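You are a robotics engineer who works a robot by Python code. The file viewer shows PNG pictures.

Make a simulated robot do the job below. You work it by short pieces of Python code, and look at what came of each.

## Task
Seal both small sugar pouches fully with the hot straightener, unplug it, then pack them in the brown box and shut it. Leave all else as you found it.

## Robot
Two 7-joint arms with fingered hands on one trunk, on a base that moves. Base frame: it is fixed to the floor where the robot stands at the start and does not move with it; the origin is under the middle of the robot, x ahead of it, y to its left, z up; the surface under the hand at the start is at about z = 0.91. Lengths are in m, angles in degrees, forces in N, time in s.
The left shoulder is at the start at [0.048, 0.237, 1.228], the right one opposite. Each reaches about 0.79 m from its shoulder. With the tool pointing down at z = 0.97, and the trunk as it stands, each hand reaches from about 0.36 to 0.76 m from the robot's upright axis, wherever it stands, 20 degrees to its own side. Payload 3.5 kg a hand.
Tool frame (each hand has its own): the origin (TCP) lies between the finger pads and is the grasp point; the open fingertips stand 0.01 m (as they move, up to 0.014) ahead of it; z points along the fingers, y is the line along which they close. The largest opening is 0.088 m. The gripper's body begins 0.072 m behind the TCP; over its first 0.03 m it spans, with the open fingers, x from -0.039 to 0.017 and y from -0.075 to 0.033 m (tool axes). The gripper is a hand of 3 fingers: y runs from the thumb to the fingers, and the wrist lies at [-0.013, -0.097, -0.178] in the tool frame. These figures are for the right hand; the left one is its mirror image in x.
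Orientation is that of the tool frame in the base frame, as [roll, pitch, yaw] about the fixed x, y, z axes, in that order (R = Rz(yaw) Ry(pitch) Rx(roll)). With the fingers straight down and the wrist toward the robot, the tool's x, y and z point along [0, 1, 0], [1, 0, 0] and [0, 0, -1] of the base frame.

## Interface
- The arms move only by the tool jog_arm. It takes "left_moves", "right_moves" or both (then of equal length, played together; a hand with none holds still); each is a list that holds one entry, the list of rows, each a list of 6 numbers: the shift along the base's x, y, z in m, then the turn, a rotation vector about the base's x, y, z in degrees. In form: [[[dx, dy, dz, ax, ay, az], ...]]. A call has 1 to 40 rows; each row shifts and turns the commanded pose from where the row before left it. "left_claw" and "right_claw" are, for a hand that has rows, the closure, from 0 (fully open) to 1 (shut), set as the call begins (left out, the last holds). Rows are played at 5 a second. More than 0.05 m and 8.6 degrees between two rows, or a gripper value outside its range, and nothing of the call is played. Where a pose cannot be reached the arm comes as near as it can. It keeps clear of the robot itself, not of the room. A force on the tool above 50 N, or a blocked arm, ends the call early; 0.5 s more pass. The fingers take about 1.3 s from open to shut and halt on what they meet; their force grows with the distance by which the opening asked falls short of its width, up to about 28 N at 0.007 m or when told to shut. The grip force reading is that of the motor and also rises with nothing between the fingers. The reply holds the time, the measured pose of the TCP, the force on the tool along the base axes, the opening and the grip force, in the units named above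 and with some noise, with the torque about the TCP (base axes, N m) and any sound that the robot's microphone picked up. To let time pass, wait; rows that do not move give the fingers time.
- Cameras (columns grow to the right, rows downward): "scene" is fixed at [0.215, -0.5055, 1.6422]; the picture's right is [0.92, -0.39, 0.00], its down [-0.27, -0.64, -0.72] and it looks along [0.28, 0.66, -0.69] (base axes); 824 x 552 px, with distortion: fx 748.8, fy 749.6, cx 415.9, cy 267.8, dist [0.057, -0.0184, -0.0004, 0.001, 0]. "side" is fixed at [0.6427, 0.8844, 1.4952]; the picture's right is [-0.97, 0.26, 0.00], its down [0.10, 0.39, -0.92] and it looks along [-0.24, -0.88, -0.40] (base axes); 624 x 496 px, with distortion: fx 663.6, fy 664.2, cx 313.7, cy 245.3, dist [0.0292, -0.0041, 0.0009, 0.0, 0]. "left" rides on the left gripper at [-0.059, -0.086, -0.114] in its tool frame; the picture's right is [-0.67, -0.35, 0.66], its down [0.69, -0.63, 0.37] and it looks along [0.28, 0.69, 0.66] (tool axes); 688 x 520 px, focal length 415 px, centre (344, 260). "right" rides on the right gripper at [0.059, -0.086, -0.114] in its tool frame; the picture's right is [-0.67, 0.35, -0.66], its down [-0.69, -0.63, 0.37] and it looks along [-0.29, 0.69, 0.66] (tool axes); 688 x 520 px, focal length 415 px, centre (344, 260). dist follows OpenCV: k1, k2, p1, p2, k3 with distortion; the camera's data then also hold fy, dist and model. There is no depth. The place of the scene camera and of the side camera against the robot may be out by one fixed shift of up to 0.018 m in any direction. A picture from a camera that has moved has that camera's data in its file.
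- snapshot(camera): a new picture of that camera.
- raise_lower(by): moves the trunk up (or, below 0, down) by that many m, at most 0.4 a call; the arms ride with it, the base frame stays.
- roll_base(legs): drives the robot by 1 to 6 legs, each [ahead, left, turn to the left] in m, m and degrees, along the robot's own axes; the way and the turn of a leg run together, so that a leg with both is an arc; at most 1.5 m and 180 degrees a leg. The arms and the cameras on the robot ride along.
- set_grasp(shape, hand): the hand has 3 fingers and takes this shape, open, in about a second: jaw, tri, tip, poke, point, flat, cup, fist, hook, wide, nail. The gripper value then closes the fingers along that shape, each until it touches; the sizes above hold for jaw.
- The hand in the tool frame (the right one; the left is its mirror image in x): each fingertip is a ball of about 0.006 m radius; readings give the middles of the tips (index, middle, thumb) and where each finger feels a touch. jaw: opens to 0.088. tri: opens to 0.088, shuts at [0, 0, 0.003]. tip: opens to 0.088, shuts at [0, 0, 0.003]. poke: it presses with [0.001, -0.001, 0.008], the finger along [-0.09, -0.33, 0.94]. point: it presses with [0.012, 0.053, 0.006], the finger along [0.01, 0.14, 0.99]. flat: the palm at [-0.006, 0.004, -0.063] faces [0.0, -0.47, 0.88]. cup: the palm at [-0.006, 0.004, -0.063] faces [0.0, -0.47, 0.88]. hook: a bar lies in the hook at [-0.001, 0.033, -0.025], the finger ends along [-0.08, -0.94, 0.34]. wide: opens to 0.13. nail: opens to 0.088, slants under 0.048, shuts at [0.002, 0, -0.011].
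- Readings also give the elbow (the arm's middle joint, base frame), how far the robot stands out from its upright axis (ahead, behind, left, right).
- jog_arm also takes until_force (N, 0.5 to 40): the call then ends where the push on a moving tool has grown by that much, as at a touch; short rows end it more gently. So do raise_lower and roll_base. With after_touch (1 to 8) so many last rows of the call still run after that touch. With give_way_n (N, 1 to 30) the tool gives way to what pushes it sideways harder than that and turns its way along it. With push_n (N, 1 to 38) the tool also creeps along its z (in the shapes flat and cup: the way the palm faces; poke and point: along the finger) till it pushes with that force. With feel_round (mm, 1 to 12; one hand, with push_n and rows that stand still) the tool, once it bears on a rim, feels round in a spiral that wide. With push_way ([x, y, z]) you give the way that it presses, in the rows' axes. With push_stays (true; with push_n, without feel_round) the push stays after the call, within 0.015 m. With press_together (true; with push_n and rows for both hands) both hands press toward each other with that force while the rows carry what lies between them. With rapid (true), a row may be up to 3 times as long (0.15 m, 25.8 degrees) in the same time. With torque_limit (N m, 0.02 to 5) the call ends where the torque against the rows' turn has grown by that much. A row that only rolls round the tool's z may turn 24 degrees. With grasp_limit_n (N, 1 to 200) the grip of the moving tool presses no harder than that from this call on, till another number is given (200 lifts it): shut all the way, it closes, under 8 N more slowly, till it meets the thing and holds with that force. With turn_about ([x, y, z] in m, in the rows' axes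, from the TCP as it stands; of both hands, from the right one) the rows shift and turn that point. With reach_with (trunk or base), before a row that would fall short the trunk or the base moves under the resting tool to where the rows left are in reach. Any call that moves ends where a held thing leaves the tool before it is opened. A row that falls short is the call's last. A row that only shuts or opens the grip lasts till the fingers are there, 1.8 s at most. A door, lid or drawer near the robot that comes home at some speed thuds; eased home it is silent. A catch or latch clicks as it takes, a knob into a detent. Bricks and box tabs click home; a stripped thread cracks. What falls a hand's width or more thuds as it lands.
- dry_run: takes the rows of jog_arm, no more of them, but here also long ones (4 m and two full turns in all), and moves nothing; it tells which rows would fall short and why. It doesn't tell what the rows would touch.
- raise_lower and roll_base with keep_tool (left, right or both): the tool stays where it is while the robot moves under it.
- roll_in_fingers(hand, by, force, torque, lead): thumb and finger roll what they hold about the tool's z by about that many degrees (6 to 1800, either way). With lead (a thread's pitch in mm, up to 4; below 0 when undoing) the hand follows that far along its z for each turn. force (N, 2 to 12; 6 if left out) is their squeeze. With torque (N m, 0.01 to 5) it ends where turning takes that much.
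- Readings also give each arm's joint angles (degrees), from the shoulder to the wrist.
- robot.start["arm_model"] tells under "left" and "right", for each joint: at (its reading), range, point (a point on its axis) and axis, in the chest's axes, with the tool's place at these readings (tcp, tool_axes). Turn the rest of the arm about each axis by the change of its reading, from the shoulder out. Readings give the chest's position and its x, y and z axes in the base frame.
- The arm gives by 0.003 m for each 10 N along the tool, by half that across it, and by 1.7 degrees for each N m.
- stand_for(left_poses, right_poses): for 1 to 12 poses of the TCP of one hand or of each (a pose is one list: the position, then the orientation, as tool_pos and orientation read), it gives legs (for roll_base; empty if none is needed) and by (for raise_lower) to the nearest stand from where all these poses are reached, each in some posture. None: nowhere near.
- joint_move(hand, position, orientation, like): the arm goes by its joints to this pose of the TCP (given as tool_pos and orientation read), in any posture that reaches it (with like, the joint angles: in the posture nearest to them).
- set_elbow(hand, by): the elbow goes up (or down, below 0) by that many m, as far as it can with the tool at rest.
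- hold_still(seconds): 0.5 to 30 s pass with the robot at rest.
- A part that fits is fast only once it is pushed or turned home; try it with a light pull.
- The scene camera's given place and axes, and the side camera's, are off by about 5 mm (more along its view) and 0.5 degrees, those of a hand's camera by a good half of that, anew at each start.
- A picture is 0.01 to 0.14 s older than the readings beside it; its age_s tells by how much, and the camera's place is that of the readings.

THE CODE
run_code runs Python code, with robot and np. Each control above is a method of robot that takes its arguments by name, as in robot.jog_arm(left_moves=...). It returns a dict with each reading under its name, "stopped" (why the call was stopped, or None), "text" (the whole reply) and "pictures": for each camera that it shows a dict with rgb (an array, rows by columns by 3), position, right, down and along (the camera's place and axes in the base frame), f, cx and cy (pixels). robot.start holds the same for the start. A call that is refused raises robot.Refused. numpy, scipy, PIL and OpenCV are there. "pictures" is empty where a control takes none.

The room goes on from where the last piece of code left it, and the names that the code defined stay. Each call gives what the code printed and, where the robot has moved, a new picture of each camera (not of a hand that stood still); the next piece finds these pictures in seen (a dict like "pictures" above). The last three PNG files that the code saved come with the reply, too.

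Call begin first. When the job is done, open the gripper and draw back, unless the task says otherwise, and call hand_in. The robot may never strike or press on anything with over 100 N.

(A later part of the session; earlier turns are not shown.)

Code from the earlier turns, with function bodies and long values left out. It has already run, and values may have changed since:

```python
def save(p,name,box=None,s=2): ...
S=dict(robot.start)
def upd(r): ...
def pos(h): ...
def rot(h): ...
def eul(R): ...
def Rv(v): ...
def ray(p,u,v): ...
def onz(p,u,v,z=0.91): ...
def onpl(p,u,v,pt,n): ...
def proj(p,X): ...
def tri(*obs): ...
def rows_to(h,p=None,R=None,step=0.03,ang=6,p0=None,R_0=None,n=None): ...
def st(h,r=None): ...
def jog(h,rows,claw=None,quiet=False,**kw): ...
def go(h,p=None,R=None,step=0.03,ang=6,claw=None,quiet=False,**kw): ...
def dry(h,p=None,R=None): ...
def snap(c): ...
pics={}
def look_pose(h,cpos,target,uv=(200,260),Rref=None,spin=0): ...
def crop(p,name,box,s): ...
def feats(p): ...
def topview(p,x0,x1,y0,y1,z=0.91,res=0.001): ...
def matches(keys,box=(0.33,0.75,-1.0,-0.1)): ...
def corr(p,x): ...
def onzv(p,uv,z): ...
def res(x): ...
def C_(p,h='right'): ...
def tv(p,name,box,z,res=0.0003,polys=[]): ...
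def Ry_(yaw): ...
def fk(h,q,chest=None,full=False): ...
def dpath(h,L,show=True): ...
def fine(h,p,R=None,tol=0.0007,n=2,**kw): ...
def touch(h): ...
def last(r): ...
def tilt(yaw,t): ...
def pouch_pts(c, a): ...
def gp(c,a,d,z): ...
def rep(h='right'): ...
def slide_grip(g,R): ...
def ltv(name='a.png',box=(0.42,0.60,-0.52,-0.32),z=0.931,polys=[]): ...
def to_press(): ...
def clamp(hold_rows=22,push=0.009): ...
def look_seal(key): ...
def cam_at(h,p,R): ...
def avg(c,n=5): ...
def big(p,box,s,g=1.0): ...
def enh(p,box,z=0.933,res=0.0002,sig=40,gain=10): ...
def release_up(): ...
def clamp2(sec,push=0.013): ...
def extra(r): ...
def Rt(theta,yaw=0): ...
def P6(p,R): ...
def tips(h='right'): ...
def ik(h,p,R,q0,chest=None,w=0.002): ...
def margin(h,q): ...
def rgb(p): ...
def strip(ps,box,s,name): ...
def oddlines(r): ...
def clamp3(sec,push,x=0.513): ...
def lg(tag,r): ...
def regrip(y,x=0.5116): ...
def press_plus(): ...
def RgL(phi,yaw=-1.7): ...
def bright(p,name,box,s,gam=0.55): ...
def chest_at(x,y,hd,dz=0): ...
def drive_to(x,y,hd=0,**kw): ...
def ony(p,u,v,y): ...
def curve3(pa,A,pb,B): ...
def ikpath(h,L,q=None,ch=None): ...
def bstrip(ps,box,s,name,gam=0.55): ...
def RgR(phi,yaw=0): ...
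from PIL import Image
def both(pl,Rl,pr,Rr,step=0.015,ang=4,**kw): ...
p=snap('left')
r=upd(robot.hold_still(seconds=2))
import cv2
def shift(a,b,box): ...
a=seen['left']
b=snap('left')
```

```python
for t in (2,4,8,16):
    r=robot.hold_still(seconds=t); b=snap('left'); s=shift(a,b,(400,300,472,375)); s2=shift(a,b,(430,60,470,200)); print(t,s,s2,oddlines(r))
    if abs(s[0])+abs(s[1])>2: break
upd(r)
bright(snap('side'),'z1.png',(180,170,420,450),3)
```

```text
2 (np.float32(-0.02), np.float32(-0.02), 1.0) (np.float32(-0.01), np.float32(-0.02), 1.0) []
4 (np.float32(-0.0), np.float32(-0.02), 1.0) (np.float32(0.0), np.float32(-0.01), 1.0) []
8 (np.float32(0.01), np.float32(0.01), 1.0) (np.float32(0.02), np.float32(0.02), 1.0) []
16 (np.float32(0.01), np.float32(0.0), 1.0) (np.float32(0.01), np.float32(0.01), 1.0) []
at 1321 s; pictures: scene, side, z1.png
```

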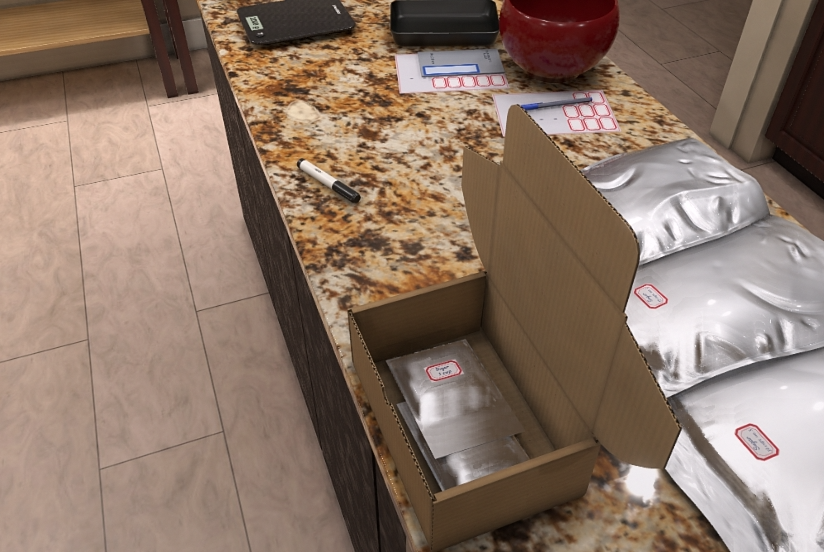

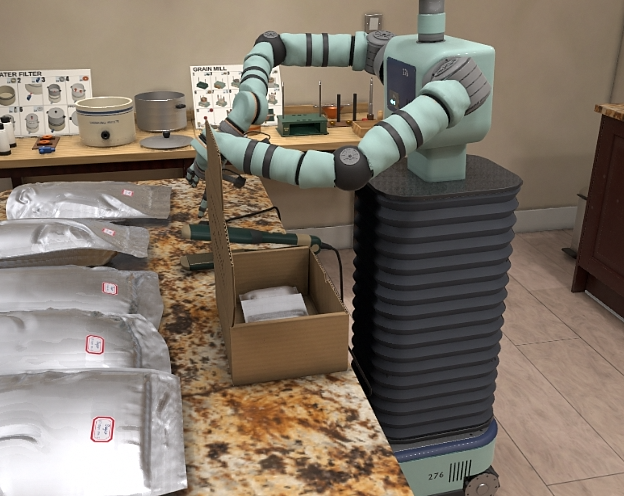

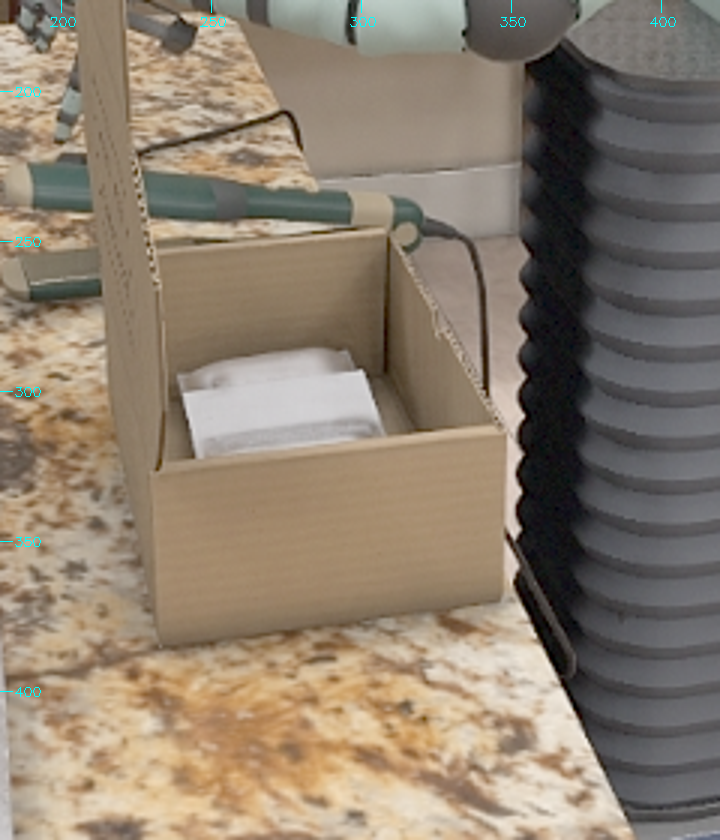

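```python
go('right',(0.48,-0.74,1.08),RgR(70,-40),step=0.02,quiet=True)
P,R=look_pose('right',(0.27,-0.88,1.15),(0.26,-0.52,0.65),uv=(190,260),Rref=Ry_(90))
print(P,eul(R)); dpath('right',[(P,R)]); ikpath('right',[(P,R)])
print(S['right_joint angles'])
```

```text
[ 0.288 -0.837  1.004] [-154.2552  -37.3434  102.2263]
5 every row is in reach
   [ 70.  84. -86. 117. 134. -45.  28.] 0.0 0.0 27 [ 0.11 -1.14  1.28] [ 0.31 -0.97  1.16]
[96.9, 55.8, -91.0, 103.2, 79.8, -53.8, 40.5]
at 1323 s; pictures: scene, right, side
```

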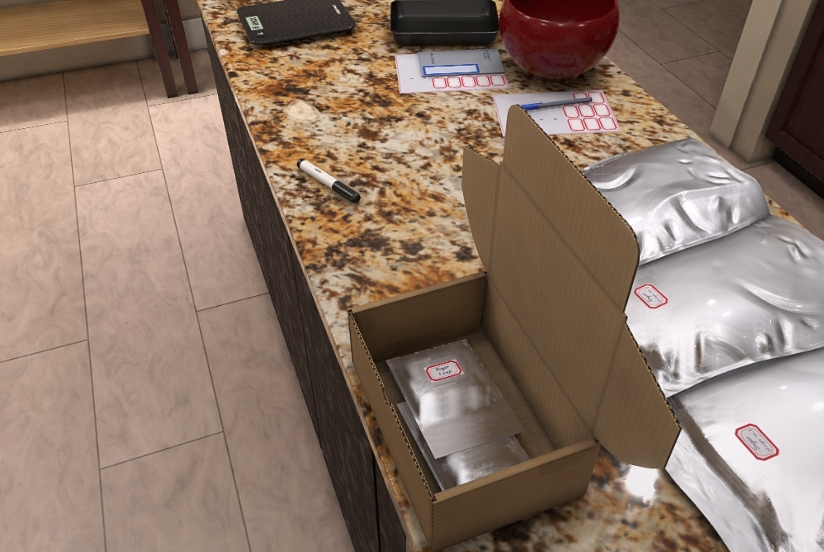

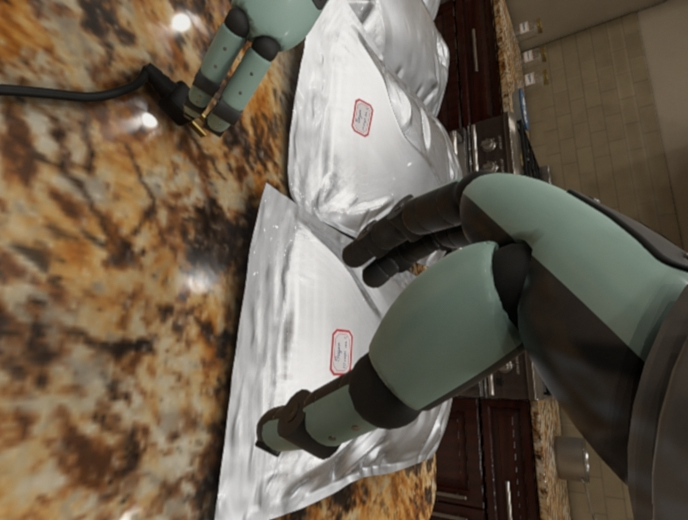

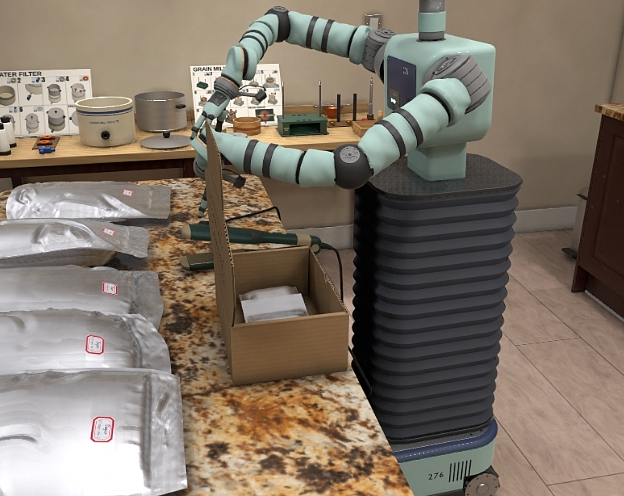

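```python
go('right',P+[0,-0.02,0.02],R,step=0.025)
p=avg('right',3); pics['loop']=p
bright(p,'z1.png',(0,0,688,520),1)
print(shift(a,snap('left'),(400,300,472,375)))
```

```text
right pos [ 0.286  -0.8616  1.0244] ori [-154.3, -37.5, 102.5] F [-1.0, 0.8, 0.2] T [-0.01, 0.04, 0.03] gap 0.0688 grip 0.0 t 1325.5 stop None
(np.float32(2.01), np.float32(2.13), 0.99)
at 1325 s; pictures: scene, right, side, z1.png
```

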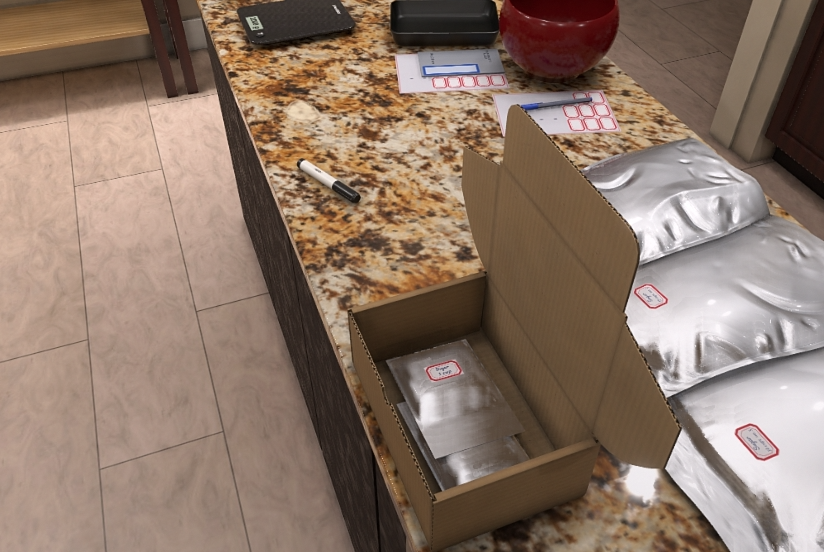

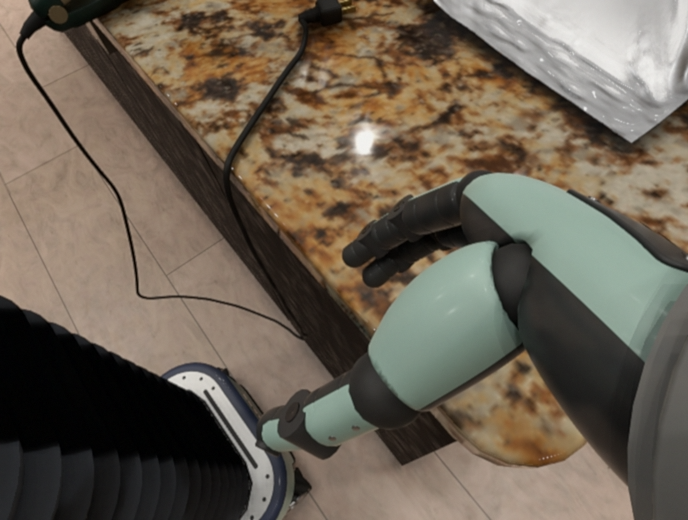

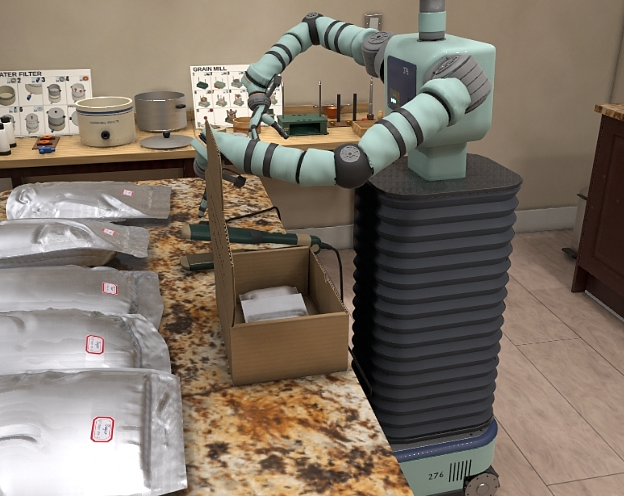

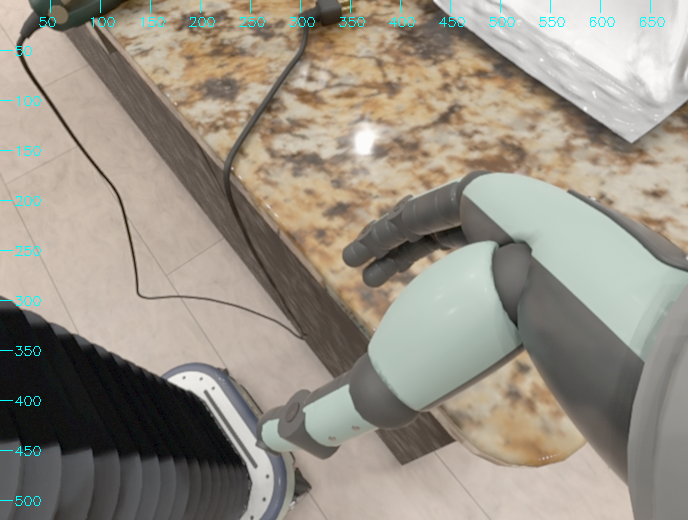

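```python
print(tri((C_(p),138,295),(seen['side'],370,395)))
go('left',pos('left')+[-0.02,0.01,0.10],None,step=0.02,quiet=True)
go('left',(0.38,-0.50,1.16),RgL(70,10),step=0.025,quiet=True)
go('right',(0.33,-0.88,1.15),RgR(65,0),step=0.025,quiet=True)
drive_to(-0.22,-0.64,0)
st('left');st('right'); print(S['left_joint angles'],S['right_joint angles'])
```

```text
(array([ 0.1464, -0.4036,  0.4887]), [0.0046, 0.0046])
base [-0.2219, -0.6437, -0.0] None []
left pos [ 0.2229 -0.5002  1.1594] ori [179.8, -20.3, 10.4] F [-0.2, 0.7, -0.2] T [-0.02, 0.0, -0.03] gap 0.0539 grip 0.1 t 1334.9 stop None
right pos [ 0.1773 -0.8795  1.1493] ori [180.0, 25.3, -179.6] F [0.6, -0.5, 1.1] T [0.0, 0.0, 0.0] gap 0.0688 grip 0.0 t 1334.9 stop None
[60.0, 60.6, -30.2, 119.3, 111.1, -89.3, 5.6] [75.4, 100.1, -64.4, 127.3, 134.1, -51.0, -47.0]
at 1335 s; pictures: scene, right, left, side
```

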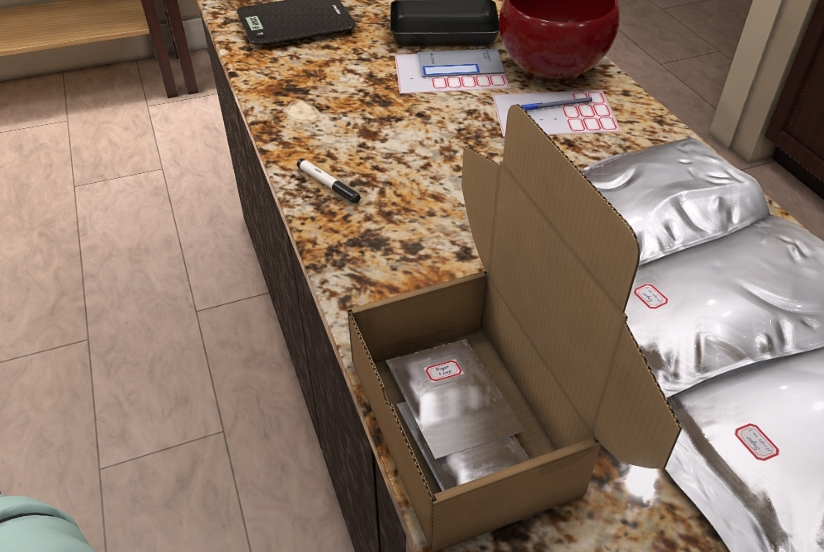

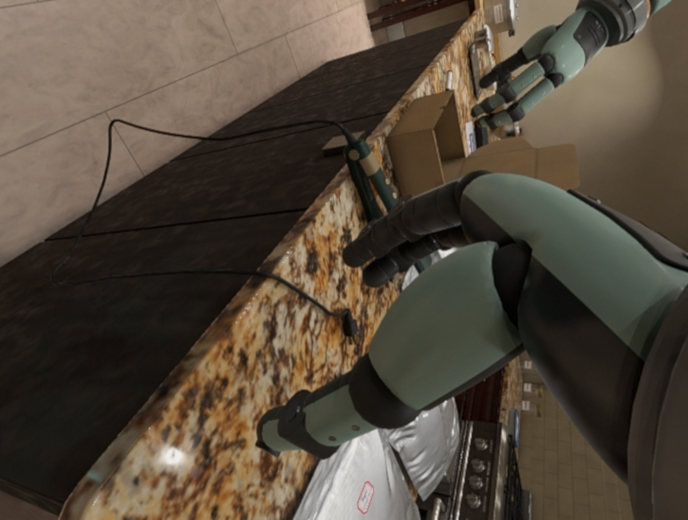

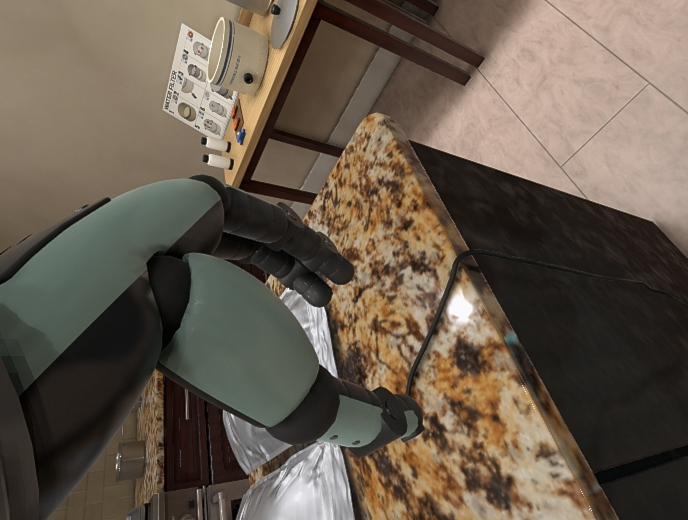

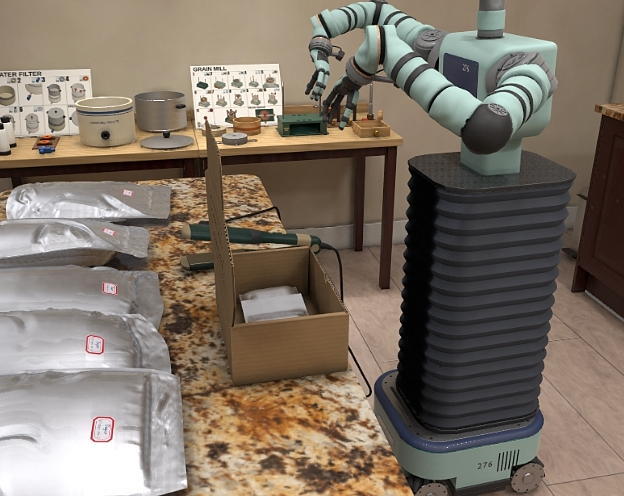

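```python
drive_to(-0.22,-0.06,0)
drive_to(-0.10,-0.06,0)
st('left');st('right')
crop(snap('scene'),'z1.png',(330,80,720,552),2)
crop(snap('side'),'z2.png',(160,100,400,400),3)
```

```text
base [-0.2264, -0.0628, 0.4] None []
base [-0.0964, -0.058, 0.7] None []
left pos [0.3491 0.0843 1.1576] ori [179.8, -20.1, 10.4] F [-0.7, 0.5, 0.2] T [0.03, -0.03, 0.0] gap 0.0539 grip 0.1 t 1340.3 stop None
right pos [ 0.3046 -0.295   1.1488] ori [179.8, 25.1, -179.5] F [-0.8, 0.7, -0.3] T [0.02, 0.01, 0.0] gap 0.0688 grip 0.1 t 1340.3 stop None
at 1340 s; pictures: scene, right, left, side, z1.png, z2.png
```

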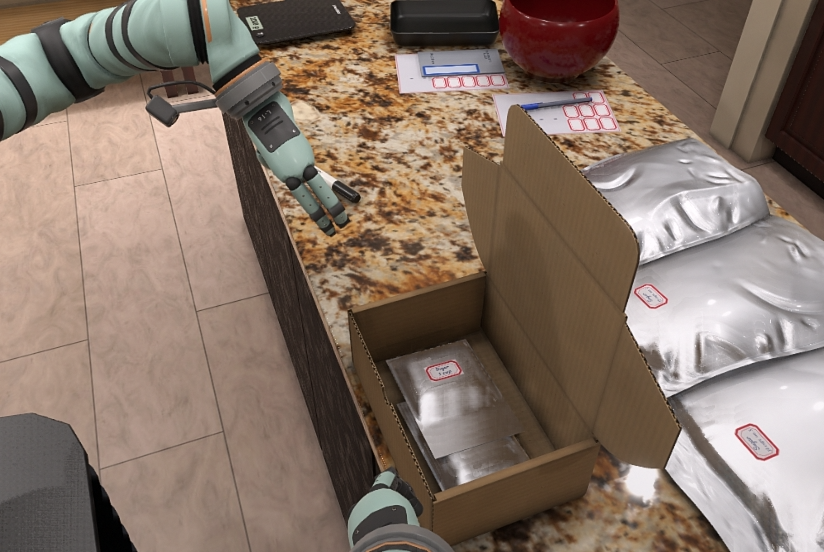

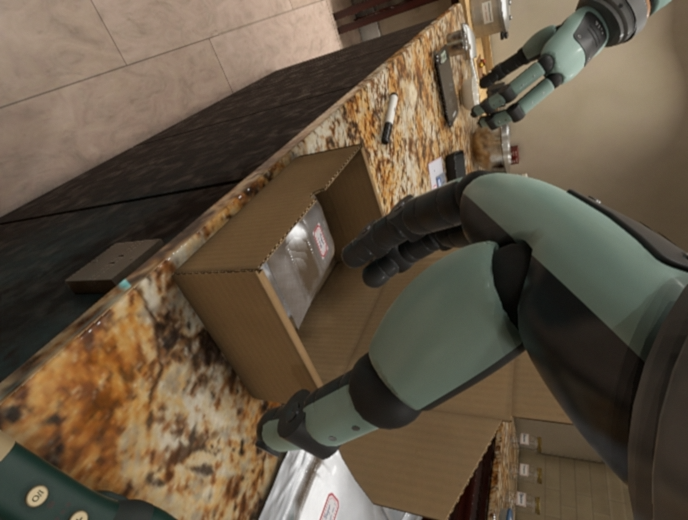

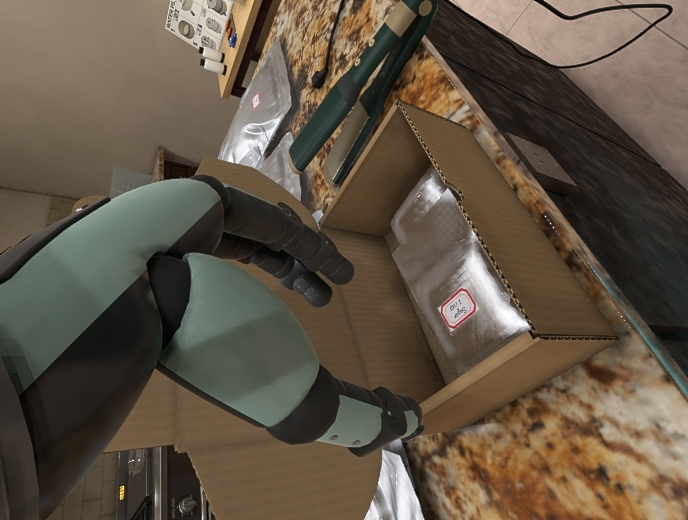

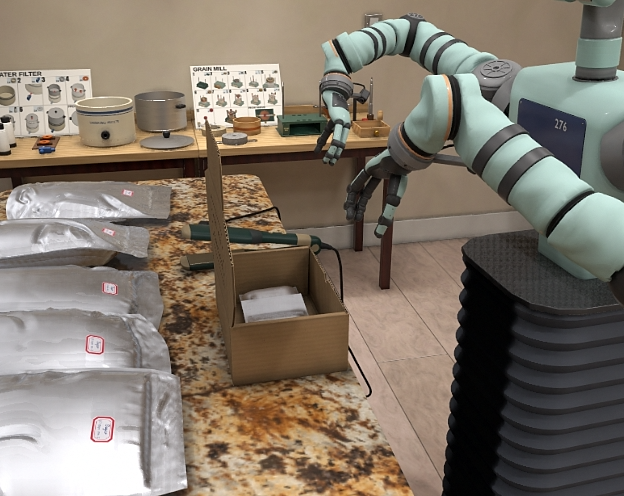

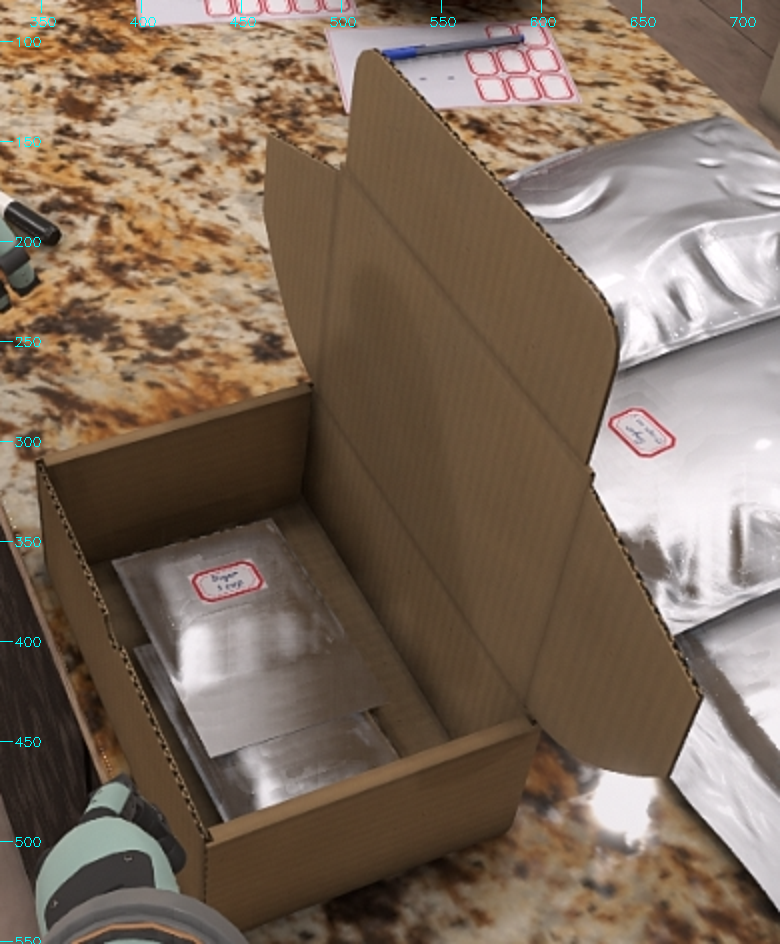

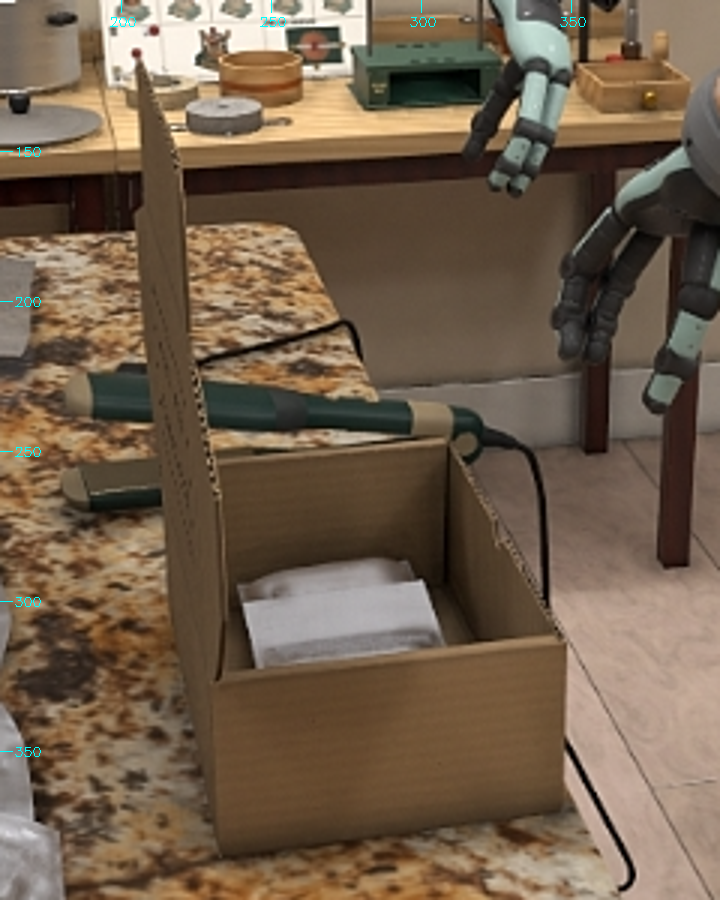

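```python
Pl,Rl=look_pose('left',(0.20,0.10,1.27),(0.54,-0.06,1.10),uv=(500,230),Rref=Ry_(90))
Pr,Rr=look_pose('right',(0.20,-0.22,1.27),(0.54,-0.06,1.10),uv=(190,230),Rref=Ry_(90))
print(Pl,eul(Rl),Pr,eul(Rr))
dpath('left',[(Pl,Rl)]); dpath('right',[(Pr,Rr)]); ikpath('left',[(Pl,Rl)]); ikpath('right',[(Pr,Rr)])
```

```text
[0.3394 0.1028 1.1988] [150.3597  15.1446  72.8845] [ 0.3363 -0.2205  1.1998] [150.239  -15.215  107.4205]
5 every row is in reach
6 every row is in reach
   [ 38.  49.  -7. 140.  74. -98.  83.] 0.0 0.0 4 [0.11 0.39 1.1 ] [0.19 0.19 1.3 ]
   [ 46.  77. -24. 142.  66. -71.  94.] 0.0 0.0 2 [ 0.08 -0.57  1.22] [ 0.18 -0.31  1.3 ]
at 1340 s; pictures: scene, side
```

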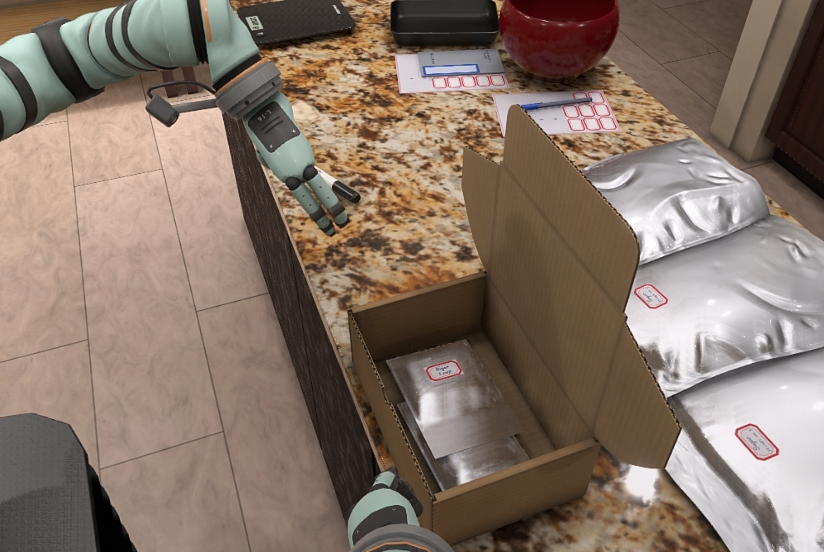

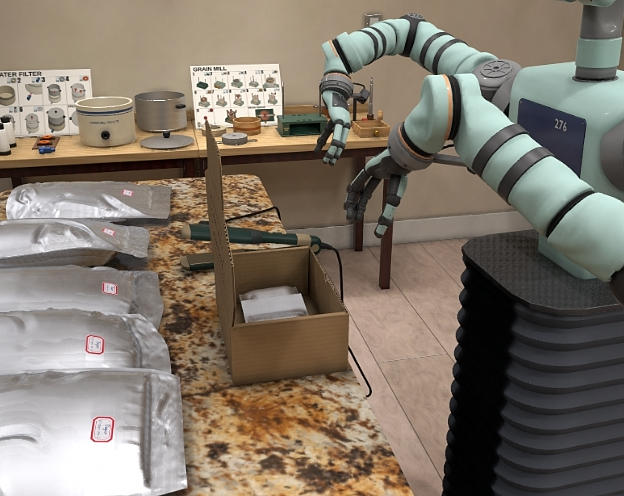

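```python
r=both(Pl+[0.02,0.02,0],Rl,Pr+[0.02,-0.02,0],Rr,step=0.03,ang=6,left_claw=0.95,right_claw=0.95)
robot.hold_still(seconds=0.5)
LA=avg('left',3); RA=avg('right',3); SC=avg('scene',3); SD=avg('side',3)
pics.update(lidL=LA,lidR=RA,lidSC=SC,lidSD=SD)
bright(LA,'z1.png',(240,0,688,520),2); bright(RA,'z2.png',(0,0,448,520),2)
```

```text
left pos [0.3594 0.1235 1.2003] ori [150.5, 15.2, 73.1] F [-0.6, 0.4, -0.6] T [-0.02, -0.01, 0.01] gap 0.002 grip 0.1 t 1343.9 stop None
right pos [ 0.3562 -0.2406  1.2004] ori [150.2, -15.1, 107.6] F [-0.3, 0.0, -0.2] T [0.03, 0.0, -0.02] gap 0.0045 grip 0.2 t 1343.9 stop None
None []
at 1344 s; pictures: scene, right, left, side, z1.png, z2.png
```

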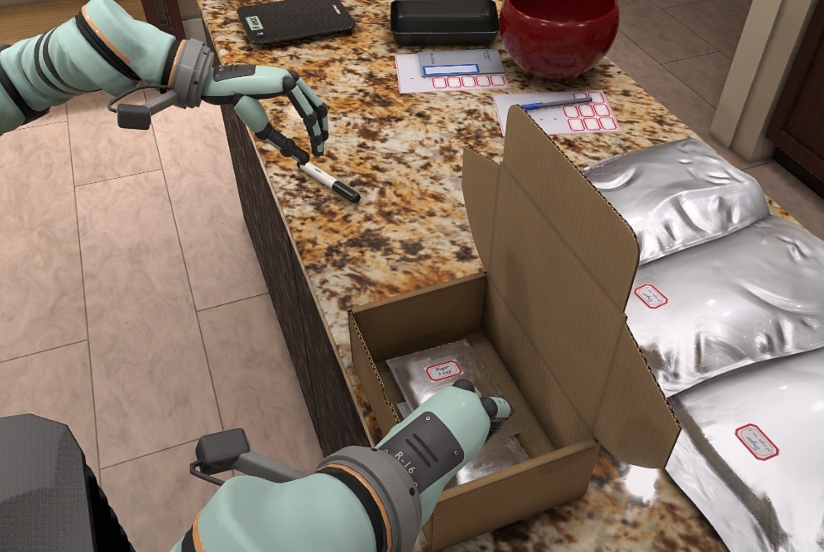

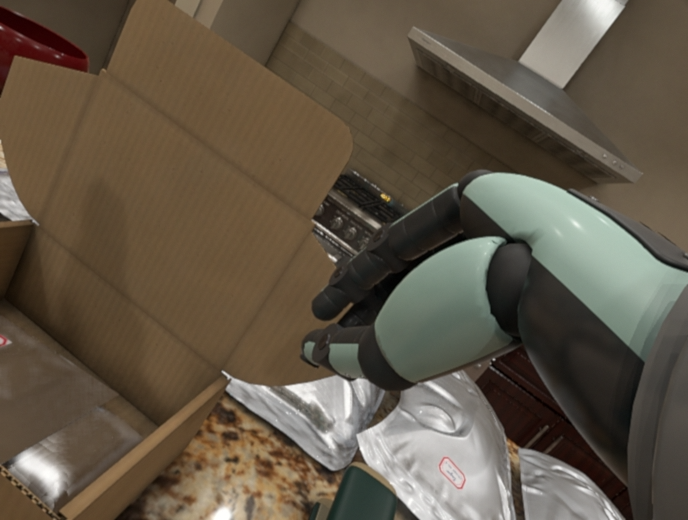

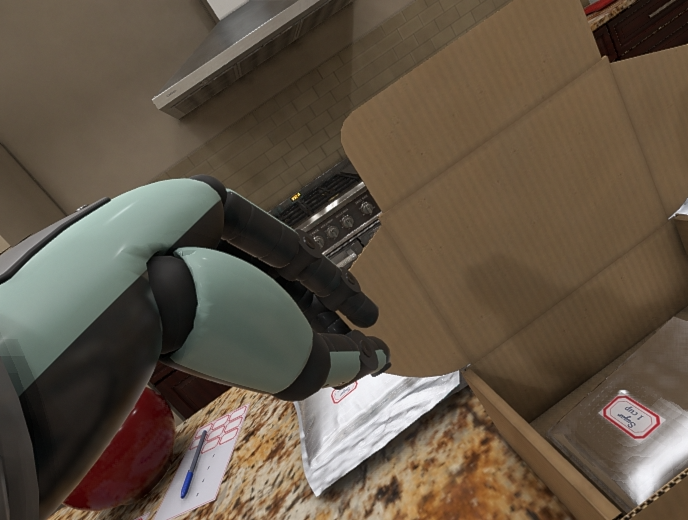

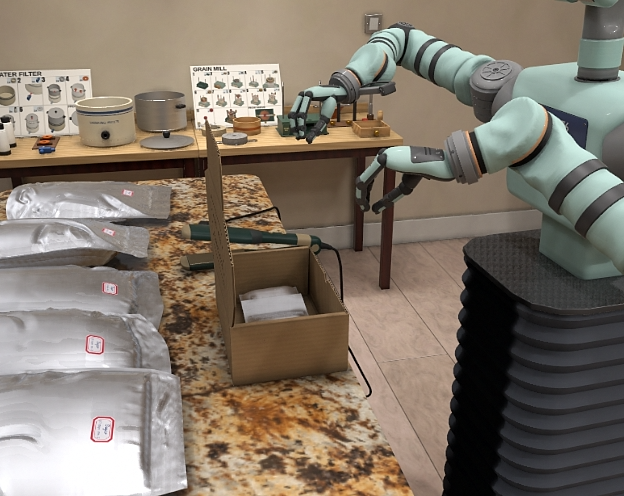

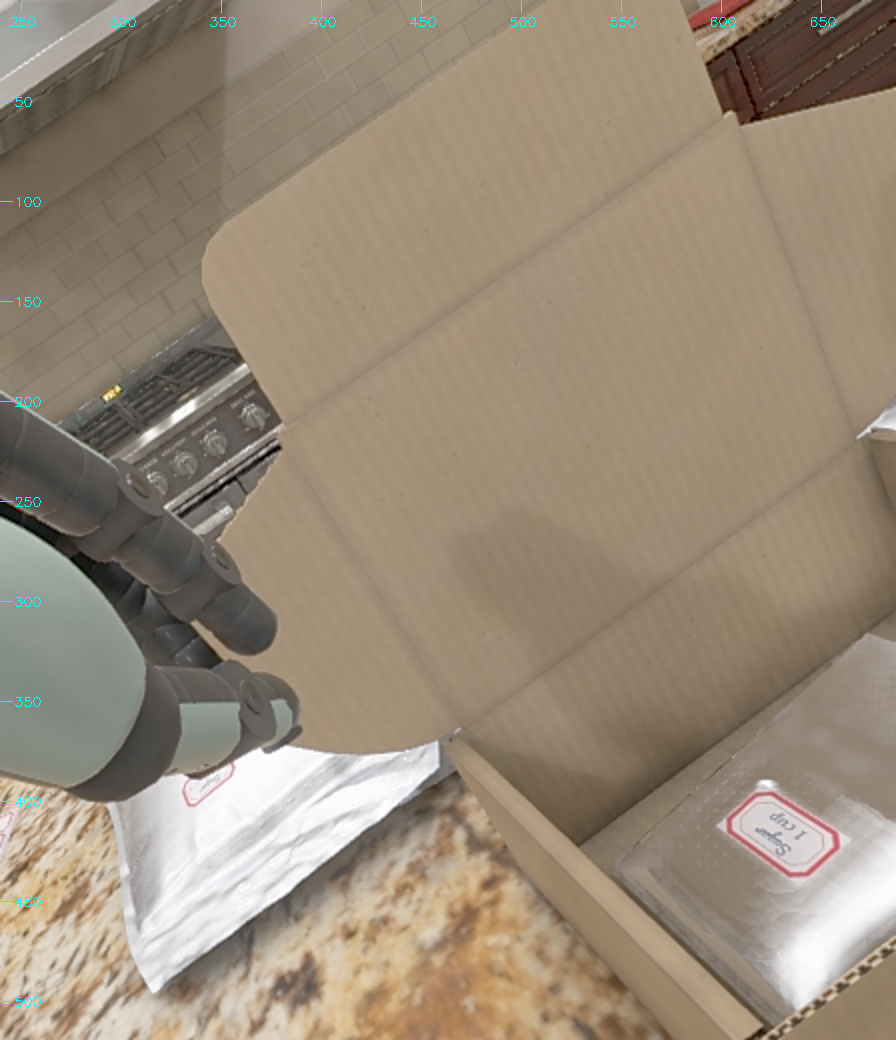

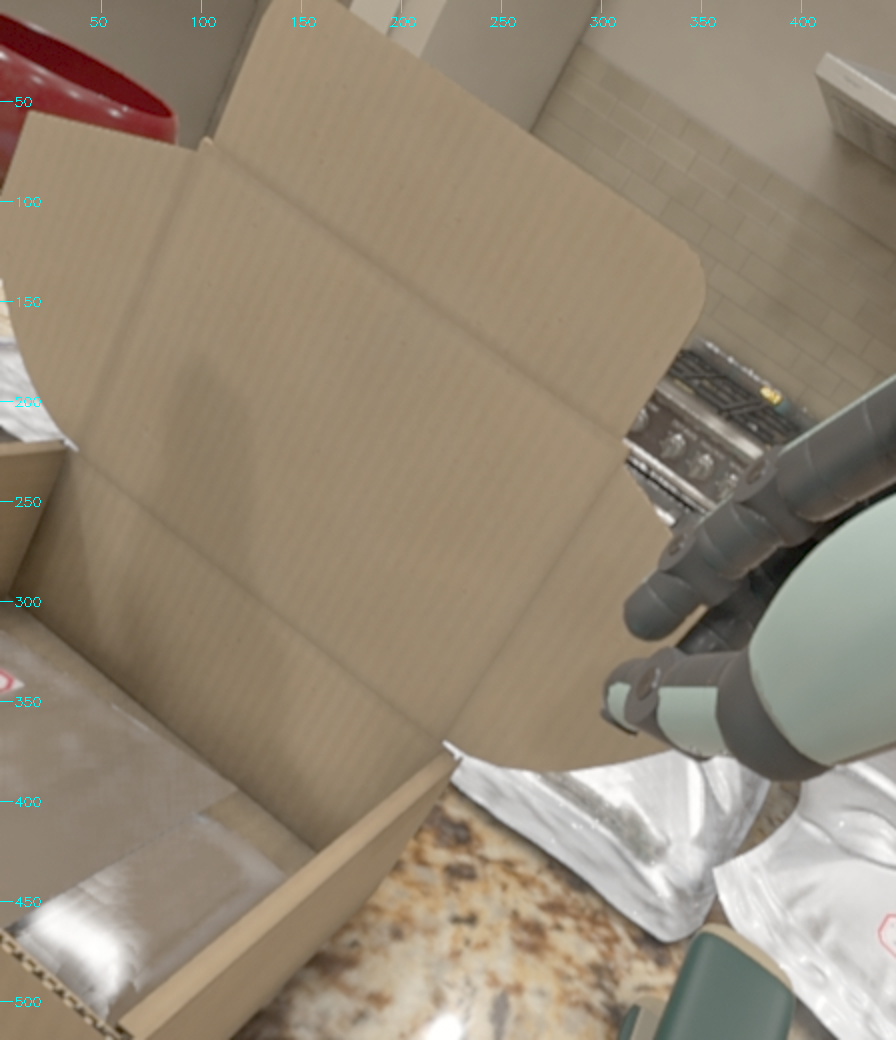

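```python
RAc=C_(RA)
pts={'tuckL':((382,212),(106,71),(503,162)),'tuckR':((600,58),(311,219),(623,315)),'hingeL':((470,366),(38,224),(487,275)),'hingeR':((668,219),(221,371),(592,436))}
G={}
for k,(l,r_,s) in pts.items():
    X,e=tri((LA,*l),(RAc,*r_)); G[k]=X; print(k,X.round(4),e,'scene proj',proj(SC,X).round(1),s, tri((LA,*l),(RAc,*r_),(SC,*s)))
c=np.mean(list(G.values()),0); U,s_,Vt=np.linalg.svd(np.array(list(G.values()))-c); n=Vt[2]; print('normal',n,s_)
def onplane(p,u,v,c=c,n=n):
    o,d=ray(p,u,v); return o+d*((c-o)@n)/(d@n)
for nm,p,uv in [('Ldust top',RAc,(14,56)),('Ldust top sc',SC,(463,147)),('Rdust top sc',SC,(680,427)),('Rdust bot sc',SC,(664,467)),('Rdust curve',RAc,(280,385)),('tuck topL',LA,(355,108)),('tuck topR',RAc,(340,118)),('tuck side',RAc,(352,147))]:
    print(nm,onplane(p,*uv).round(4))
```

```text
tuckL [0.5435 0.0511 1.1816] [0.0006, 0.0006] scene proj [[495.5 158.2]] (503, 162) (array([0.5482, 0.0501, 1.1795]), [0.0013, 0.0041, 0.0043])
tuckR [ 0.5388 -0.174   1.1817] [0.0003, 0.0003] scene proj [[615.3 304.7]] (623, 315) (array([ 0.5422, -0.1778,  1.1792]), [0.0019, 0.0046, 0.0056])
hingeL [0.5438 0.0578 1.0116] [0.0, 0.0] scene proj [[482.7 271.1]] (487, 275) (array([0.5473, 0.057 , 1.0083]), [0.0004, 0.0034, 0.0035])
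hingeR [ 0.5373 -0.1795  1.0121] [0.0012, 0.0012] scene proj [[585.7 426.6]] (592, 436) (array([ 0.5413, -0.1833,  1.0074]), [0.0024, 0.0047, 0.0049])
normal [-0.9997  0.0244  0.0036] [0.2313 0.1698 0.0008]
Ldust top [0.5461 0.1457 1.1405]
Ldust top sc [0.5457 0.1296 1.1447]
Rdust top sc [ 0.5358 -0.2771  1.1457]
Rdust bot sc [ 0.5355 -0.2779  1.0894]
Rdust curve [ 0.5365 -0.2322  1.0381]
tuck topL [0.5436 0.0263 1.2609]
tuck topR [ 0.5392 -0.1507  1.2606]
tuck side [ 0.5387 -0.171   1.2478]
at 1344 s; pictures: none, as the robot has not moved
```

```python
from scipy.optimize import least_squares
def shifted(p,d):
    q=dict(p); q['position']=np.array(p['position'])+d; return q
W=np.array([G[k] for k in pts]); uvs=np.array([pts[k][2] for k in pts],float)
W=np.vstack([W,[[0.5461,0.1457,1.1405]]]); uvs=np.vstack([uvs,[[463,147]]])
s=least_squares(lambda d:np.r_[(proj(shifted(SC,d),W)-uvs).ravel(),d*100],np.zeros(3)); DSC=s.x; print(DSC,s.fun.round(1))
BO=np.array([0.5405,-0.061,1.012]); BYAW=-1.5
def BF(O=None,yaw=None):
    O=BO if O is None else O; yaw=BYAW if yaw is None else yaw
    Rz=Rv([0,0,yaw]); return O,Rz@np.array([-1.,0,0]),Rz@np.array([0,1.,0]),np.array([0,0,1.])
LL,LW,TL,TW,DD=0.170,0.118,0.079,0.1125,0.086
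def lidf(a,O=None,yaw=None):
    O,f,u,z=BF(O,yaw); ar=np.radians(a)
    s=np.cos(ar)*f+np.sin(ar)*z; n=np.sin(ar)*f-np.cos(ar)*z   # n: inner normal
    return O,s,u,n
def dust_pt(side,a,b,sv,r,off=0,**k):
    O,s,u,n=lidf(a,**k); br=np.radians(b); e=side*u*np.cos(br)+n*np.sin(br); out=side*u*np.sin(br)-n*np.cos(br)
    return O+sv*s+side*LW*u+r*e+off*out
def tuck_pt(a,c,w,r,off=0,**k):
    O,s,u,n=lidf(a,**k); cr=np.radians(c); e=s*np.cos(cr)+n*np.sin(cr); out=s*np.sin(cr)-n*np.cos(cr)
    return O+LL*s+w*u+r*e+off*out
DOUT=[(0.003,0),(0.012,0.025),(0.028,0.05),(0.05,0.072),(0.075,DD),(0.129,DD),(0.163,0)]
def model(a,bl,br,c,**k):
    O,s,u,n=lidf(a,**k); _,f,_,z=BF(**k)
    P=[[O+LW*u,O+LW*u+LL*s,O-LW*u+LL*s,O-LW*u,O+LW*u]]
    for side,b in ((1,bl),(-1,br)): P.append([dust_pt(side,a,b,sv,r,**k) for sv,r in DOUT])
    P.append([tuck_pt(a,c,w,r,**k) for w,r in [(TW,0),(TW,TL-0.02),(TW-0.006,TL-0.006),(TW-0.02,TL),(-TW+0.02,TL),(-TW+0.006,TL-0.006),(-TW,TL-0.02),(-TW,0)]])
    P.append([O+0.1275*u-0.002*z,O+0.1275*u+0.174*f-0.002*z,O-0.1275*u+0.174*f-0.002*z,O-0.1275*u-0.002*z])
    return P
def overlay(p,name,P,box=None,sc=2,gam=0.7):
    im=np.uint8(255*(np.array(p['rgb'],float)/255)**gam); 
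    if box is None: box=(0,0,im.shape[1],im.shape[0])
    im=cv2.resize(np.ascontiguousarray(im[box[1]:box[3],box[0]:box[2]]),None,fx=sc,fy=sc,interpolation=cv2.INTER_CUBIC)
    for L in P:
        q=(proj(p,np.array(L))-np.array(box[:2])+0.5)*sc-0.5
        cv2.polylines(im,[np.int32(np.round(q*8))],False,(0,255,255),1,cv2.LINE_AA,3)
    Image.fromarray(im).save(name)
SCc=lambda p: shifted(p,DSC)
overlay(SCc(SC),'z1.png',model(90,0,0,0),(330,80,720,552))
overlay(SD,'z2.png',model(90,0,0,0),(160,100,400,400),3)
overlay(RAc,'z3.png',model(90,0,0,0),(0,0,448,520))
def Rside(h,yaw=75,dip=0):
    # fingers point inward (toward the box), wrist up
    sg=1 if h=='right' else -1
    z=Rv([0,0,sg*yaw])@np.array([np.cos(np.radians(dip)),0,-np.sin(np.radians(dip))])
    y=Rv([0,0,sg*yaw])@np.array([-np.sin(np.radians(dip)),0,-np.cos(np.radians(dip))])
    return np.c_[np.cross(y,z),y,z]
for yaw,dip in ((75,0),(75,-20),(60,-10),(75,20)):
    print(yaw,dip); ikpath('right',[((0.565,-0.30,1.11),Rside('right',yaw,dip)),((0.565,-0.24,1.11),Rside('right',yaw,dip)),((0.47,-0.18,1.11),Rside('right',yaw,dip))],ch=chest_at(-0.04,-0.06,0))
```

```text
[-0.0003  0.0119 -0.0013] [-1.8  1.4  1.1 -1.7  0.5  1.7  0.9 -0.7 -1.1  0.  -0.   1.2 -0.1]
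75 0
   [ 62.  57. -46.  60. 149. -85. 134.] 0.0 0.0 15 [ 0.22 -0.5   1.2 ] [ 0.51 -0.47  1.21]
   [ 63.  54. -48.  67. 143. -77. 139.] 0.0 0.0 21 [ 0.23 -0.48  1.19] [ 0.51 -0.41  1.21]
   [ 56.  64. -49. 101. 128. -58. 153.] 0.0 0.0 19 [ 0.19 -0.53  1.19] [ 0.41 -0.35  1.21]
75 -20
   [ 52.  49. -30.  54. 157. -87. 124.] 0.0 0.0 7 [ 0.21 -0.48  1.14] [ 0.5  -0.49  1.14]
   [ 51.  47. -32.  63. 150. -77. 126.] 0.0 0.0 14 [ 0.22 -0.47  1.13] [ 0.5  -0.43  1.14]
   [ 38.  54. -32.  98. 136. -54. 134.] 0.0 0.0 28 [ 0.16 -0.51  1.11] [ 0.41 -0.37  1.14]
60 -10
   [ 50.  62. -41.  78. 141. -57. 135.] 0.0 0.0 23 [ 0.18 -0.53  1.17] [ 0.46 -0.46  1.17]
   [ 54.  60. -46.  83. 132. -48. 142.] 0.0 0.0 30 [ 0.19 -0.51  1.17] [ 0.46 -0.4   1.17]
   [ 49.  68. -49. 112. 104. -33. 168.] 0.0 0.0 4 [ 0.16 -0.54  1.18] [ 0.36 -0.34  1.17]
75 20
   [ 75.  59. -60.  62. 141. -91. 147.] 0.0 0.0 23 [ 0.24 -0.48  1.25] [ 0.52 -0.43  1.26]
   [ 77.  55. -62.  67. 137. -86. 153.] 0.0 0.0 19 [ 0.25 -0.47  1.25] [ 0.52 -0.37  1.26]
   [ 75.  65. -64. 100. 126. -72. 171.] 0.0 0.0 1 [ 0.22 -0.51  1.26] [ 0.42 -0.31  1.26]
at 1344 s; pictures: z1.png, z2.png, z3.png
```

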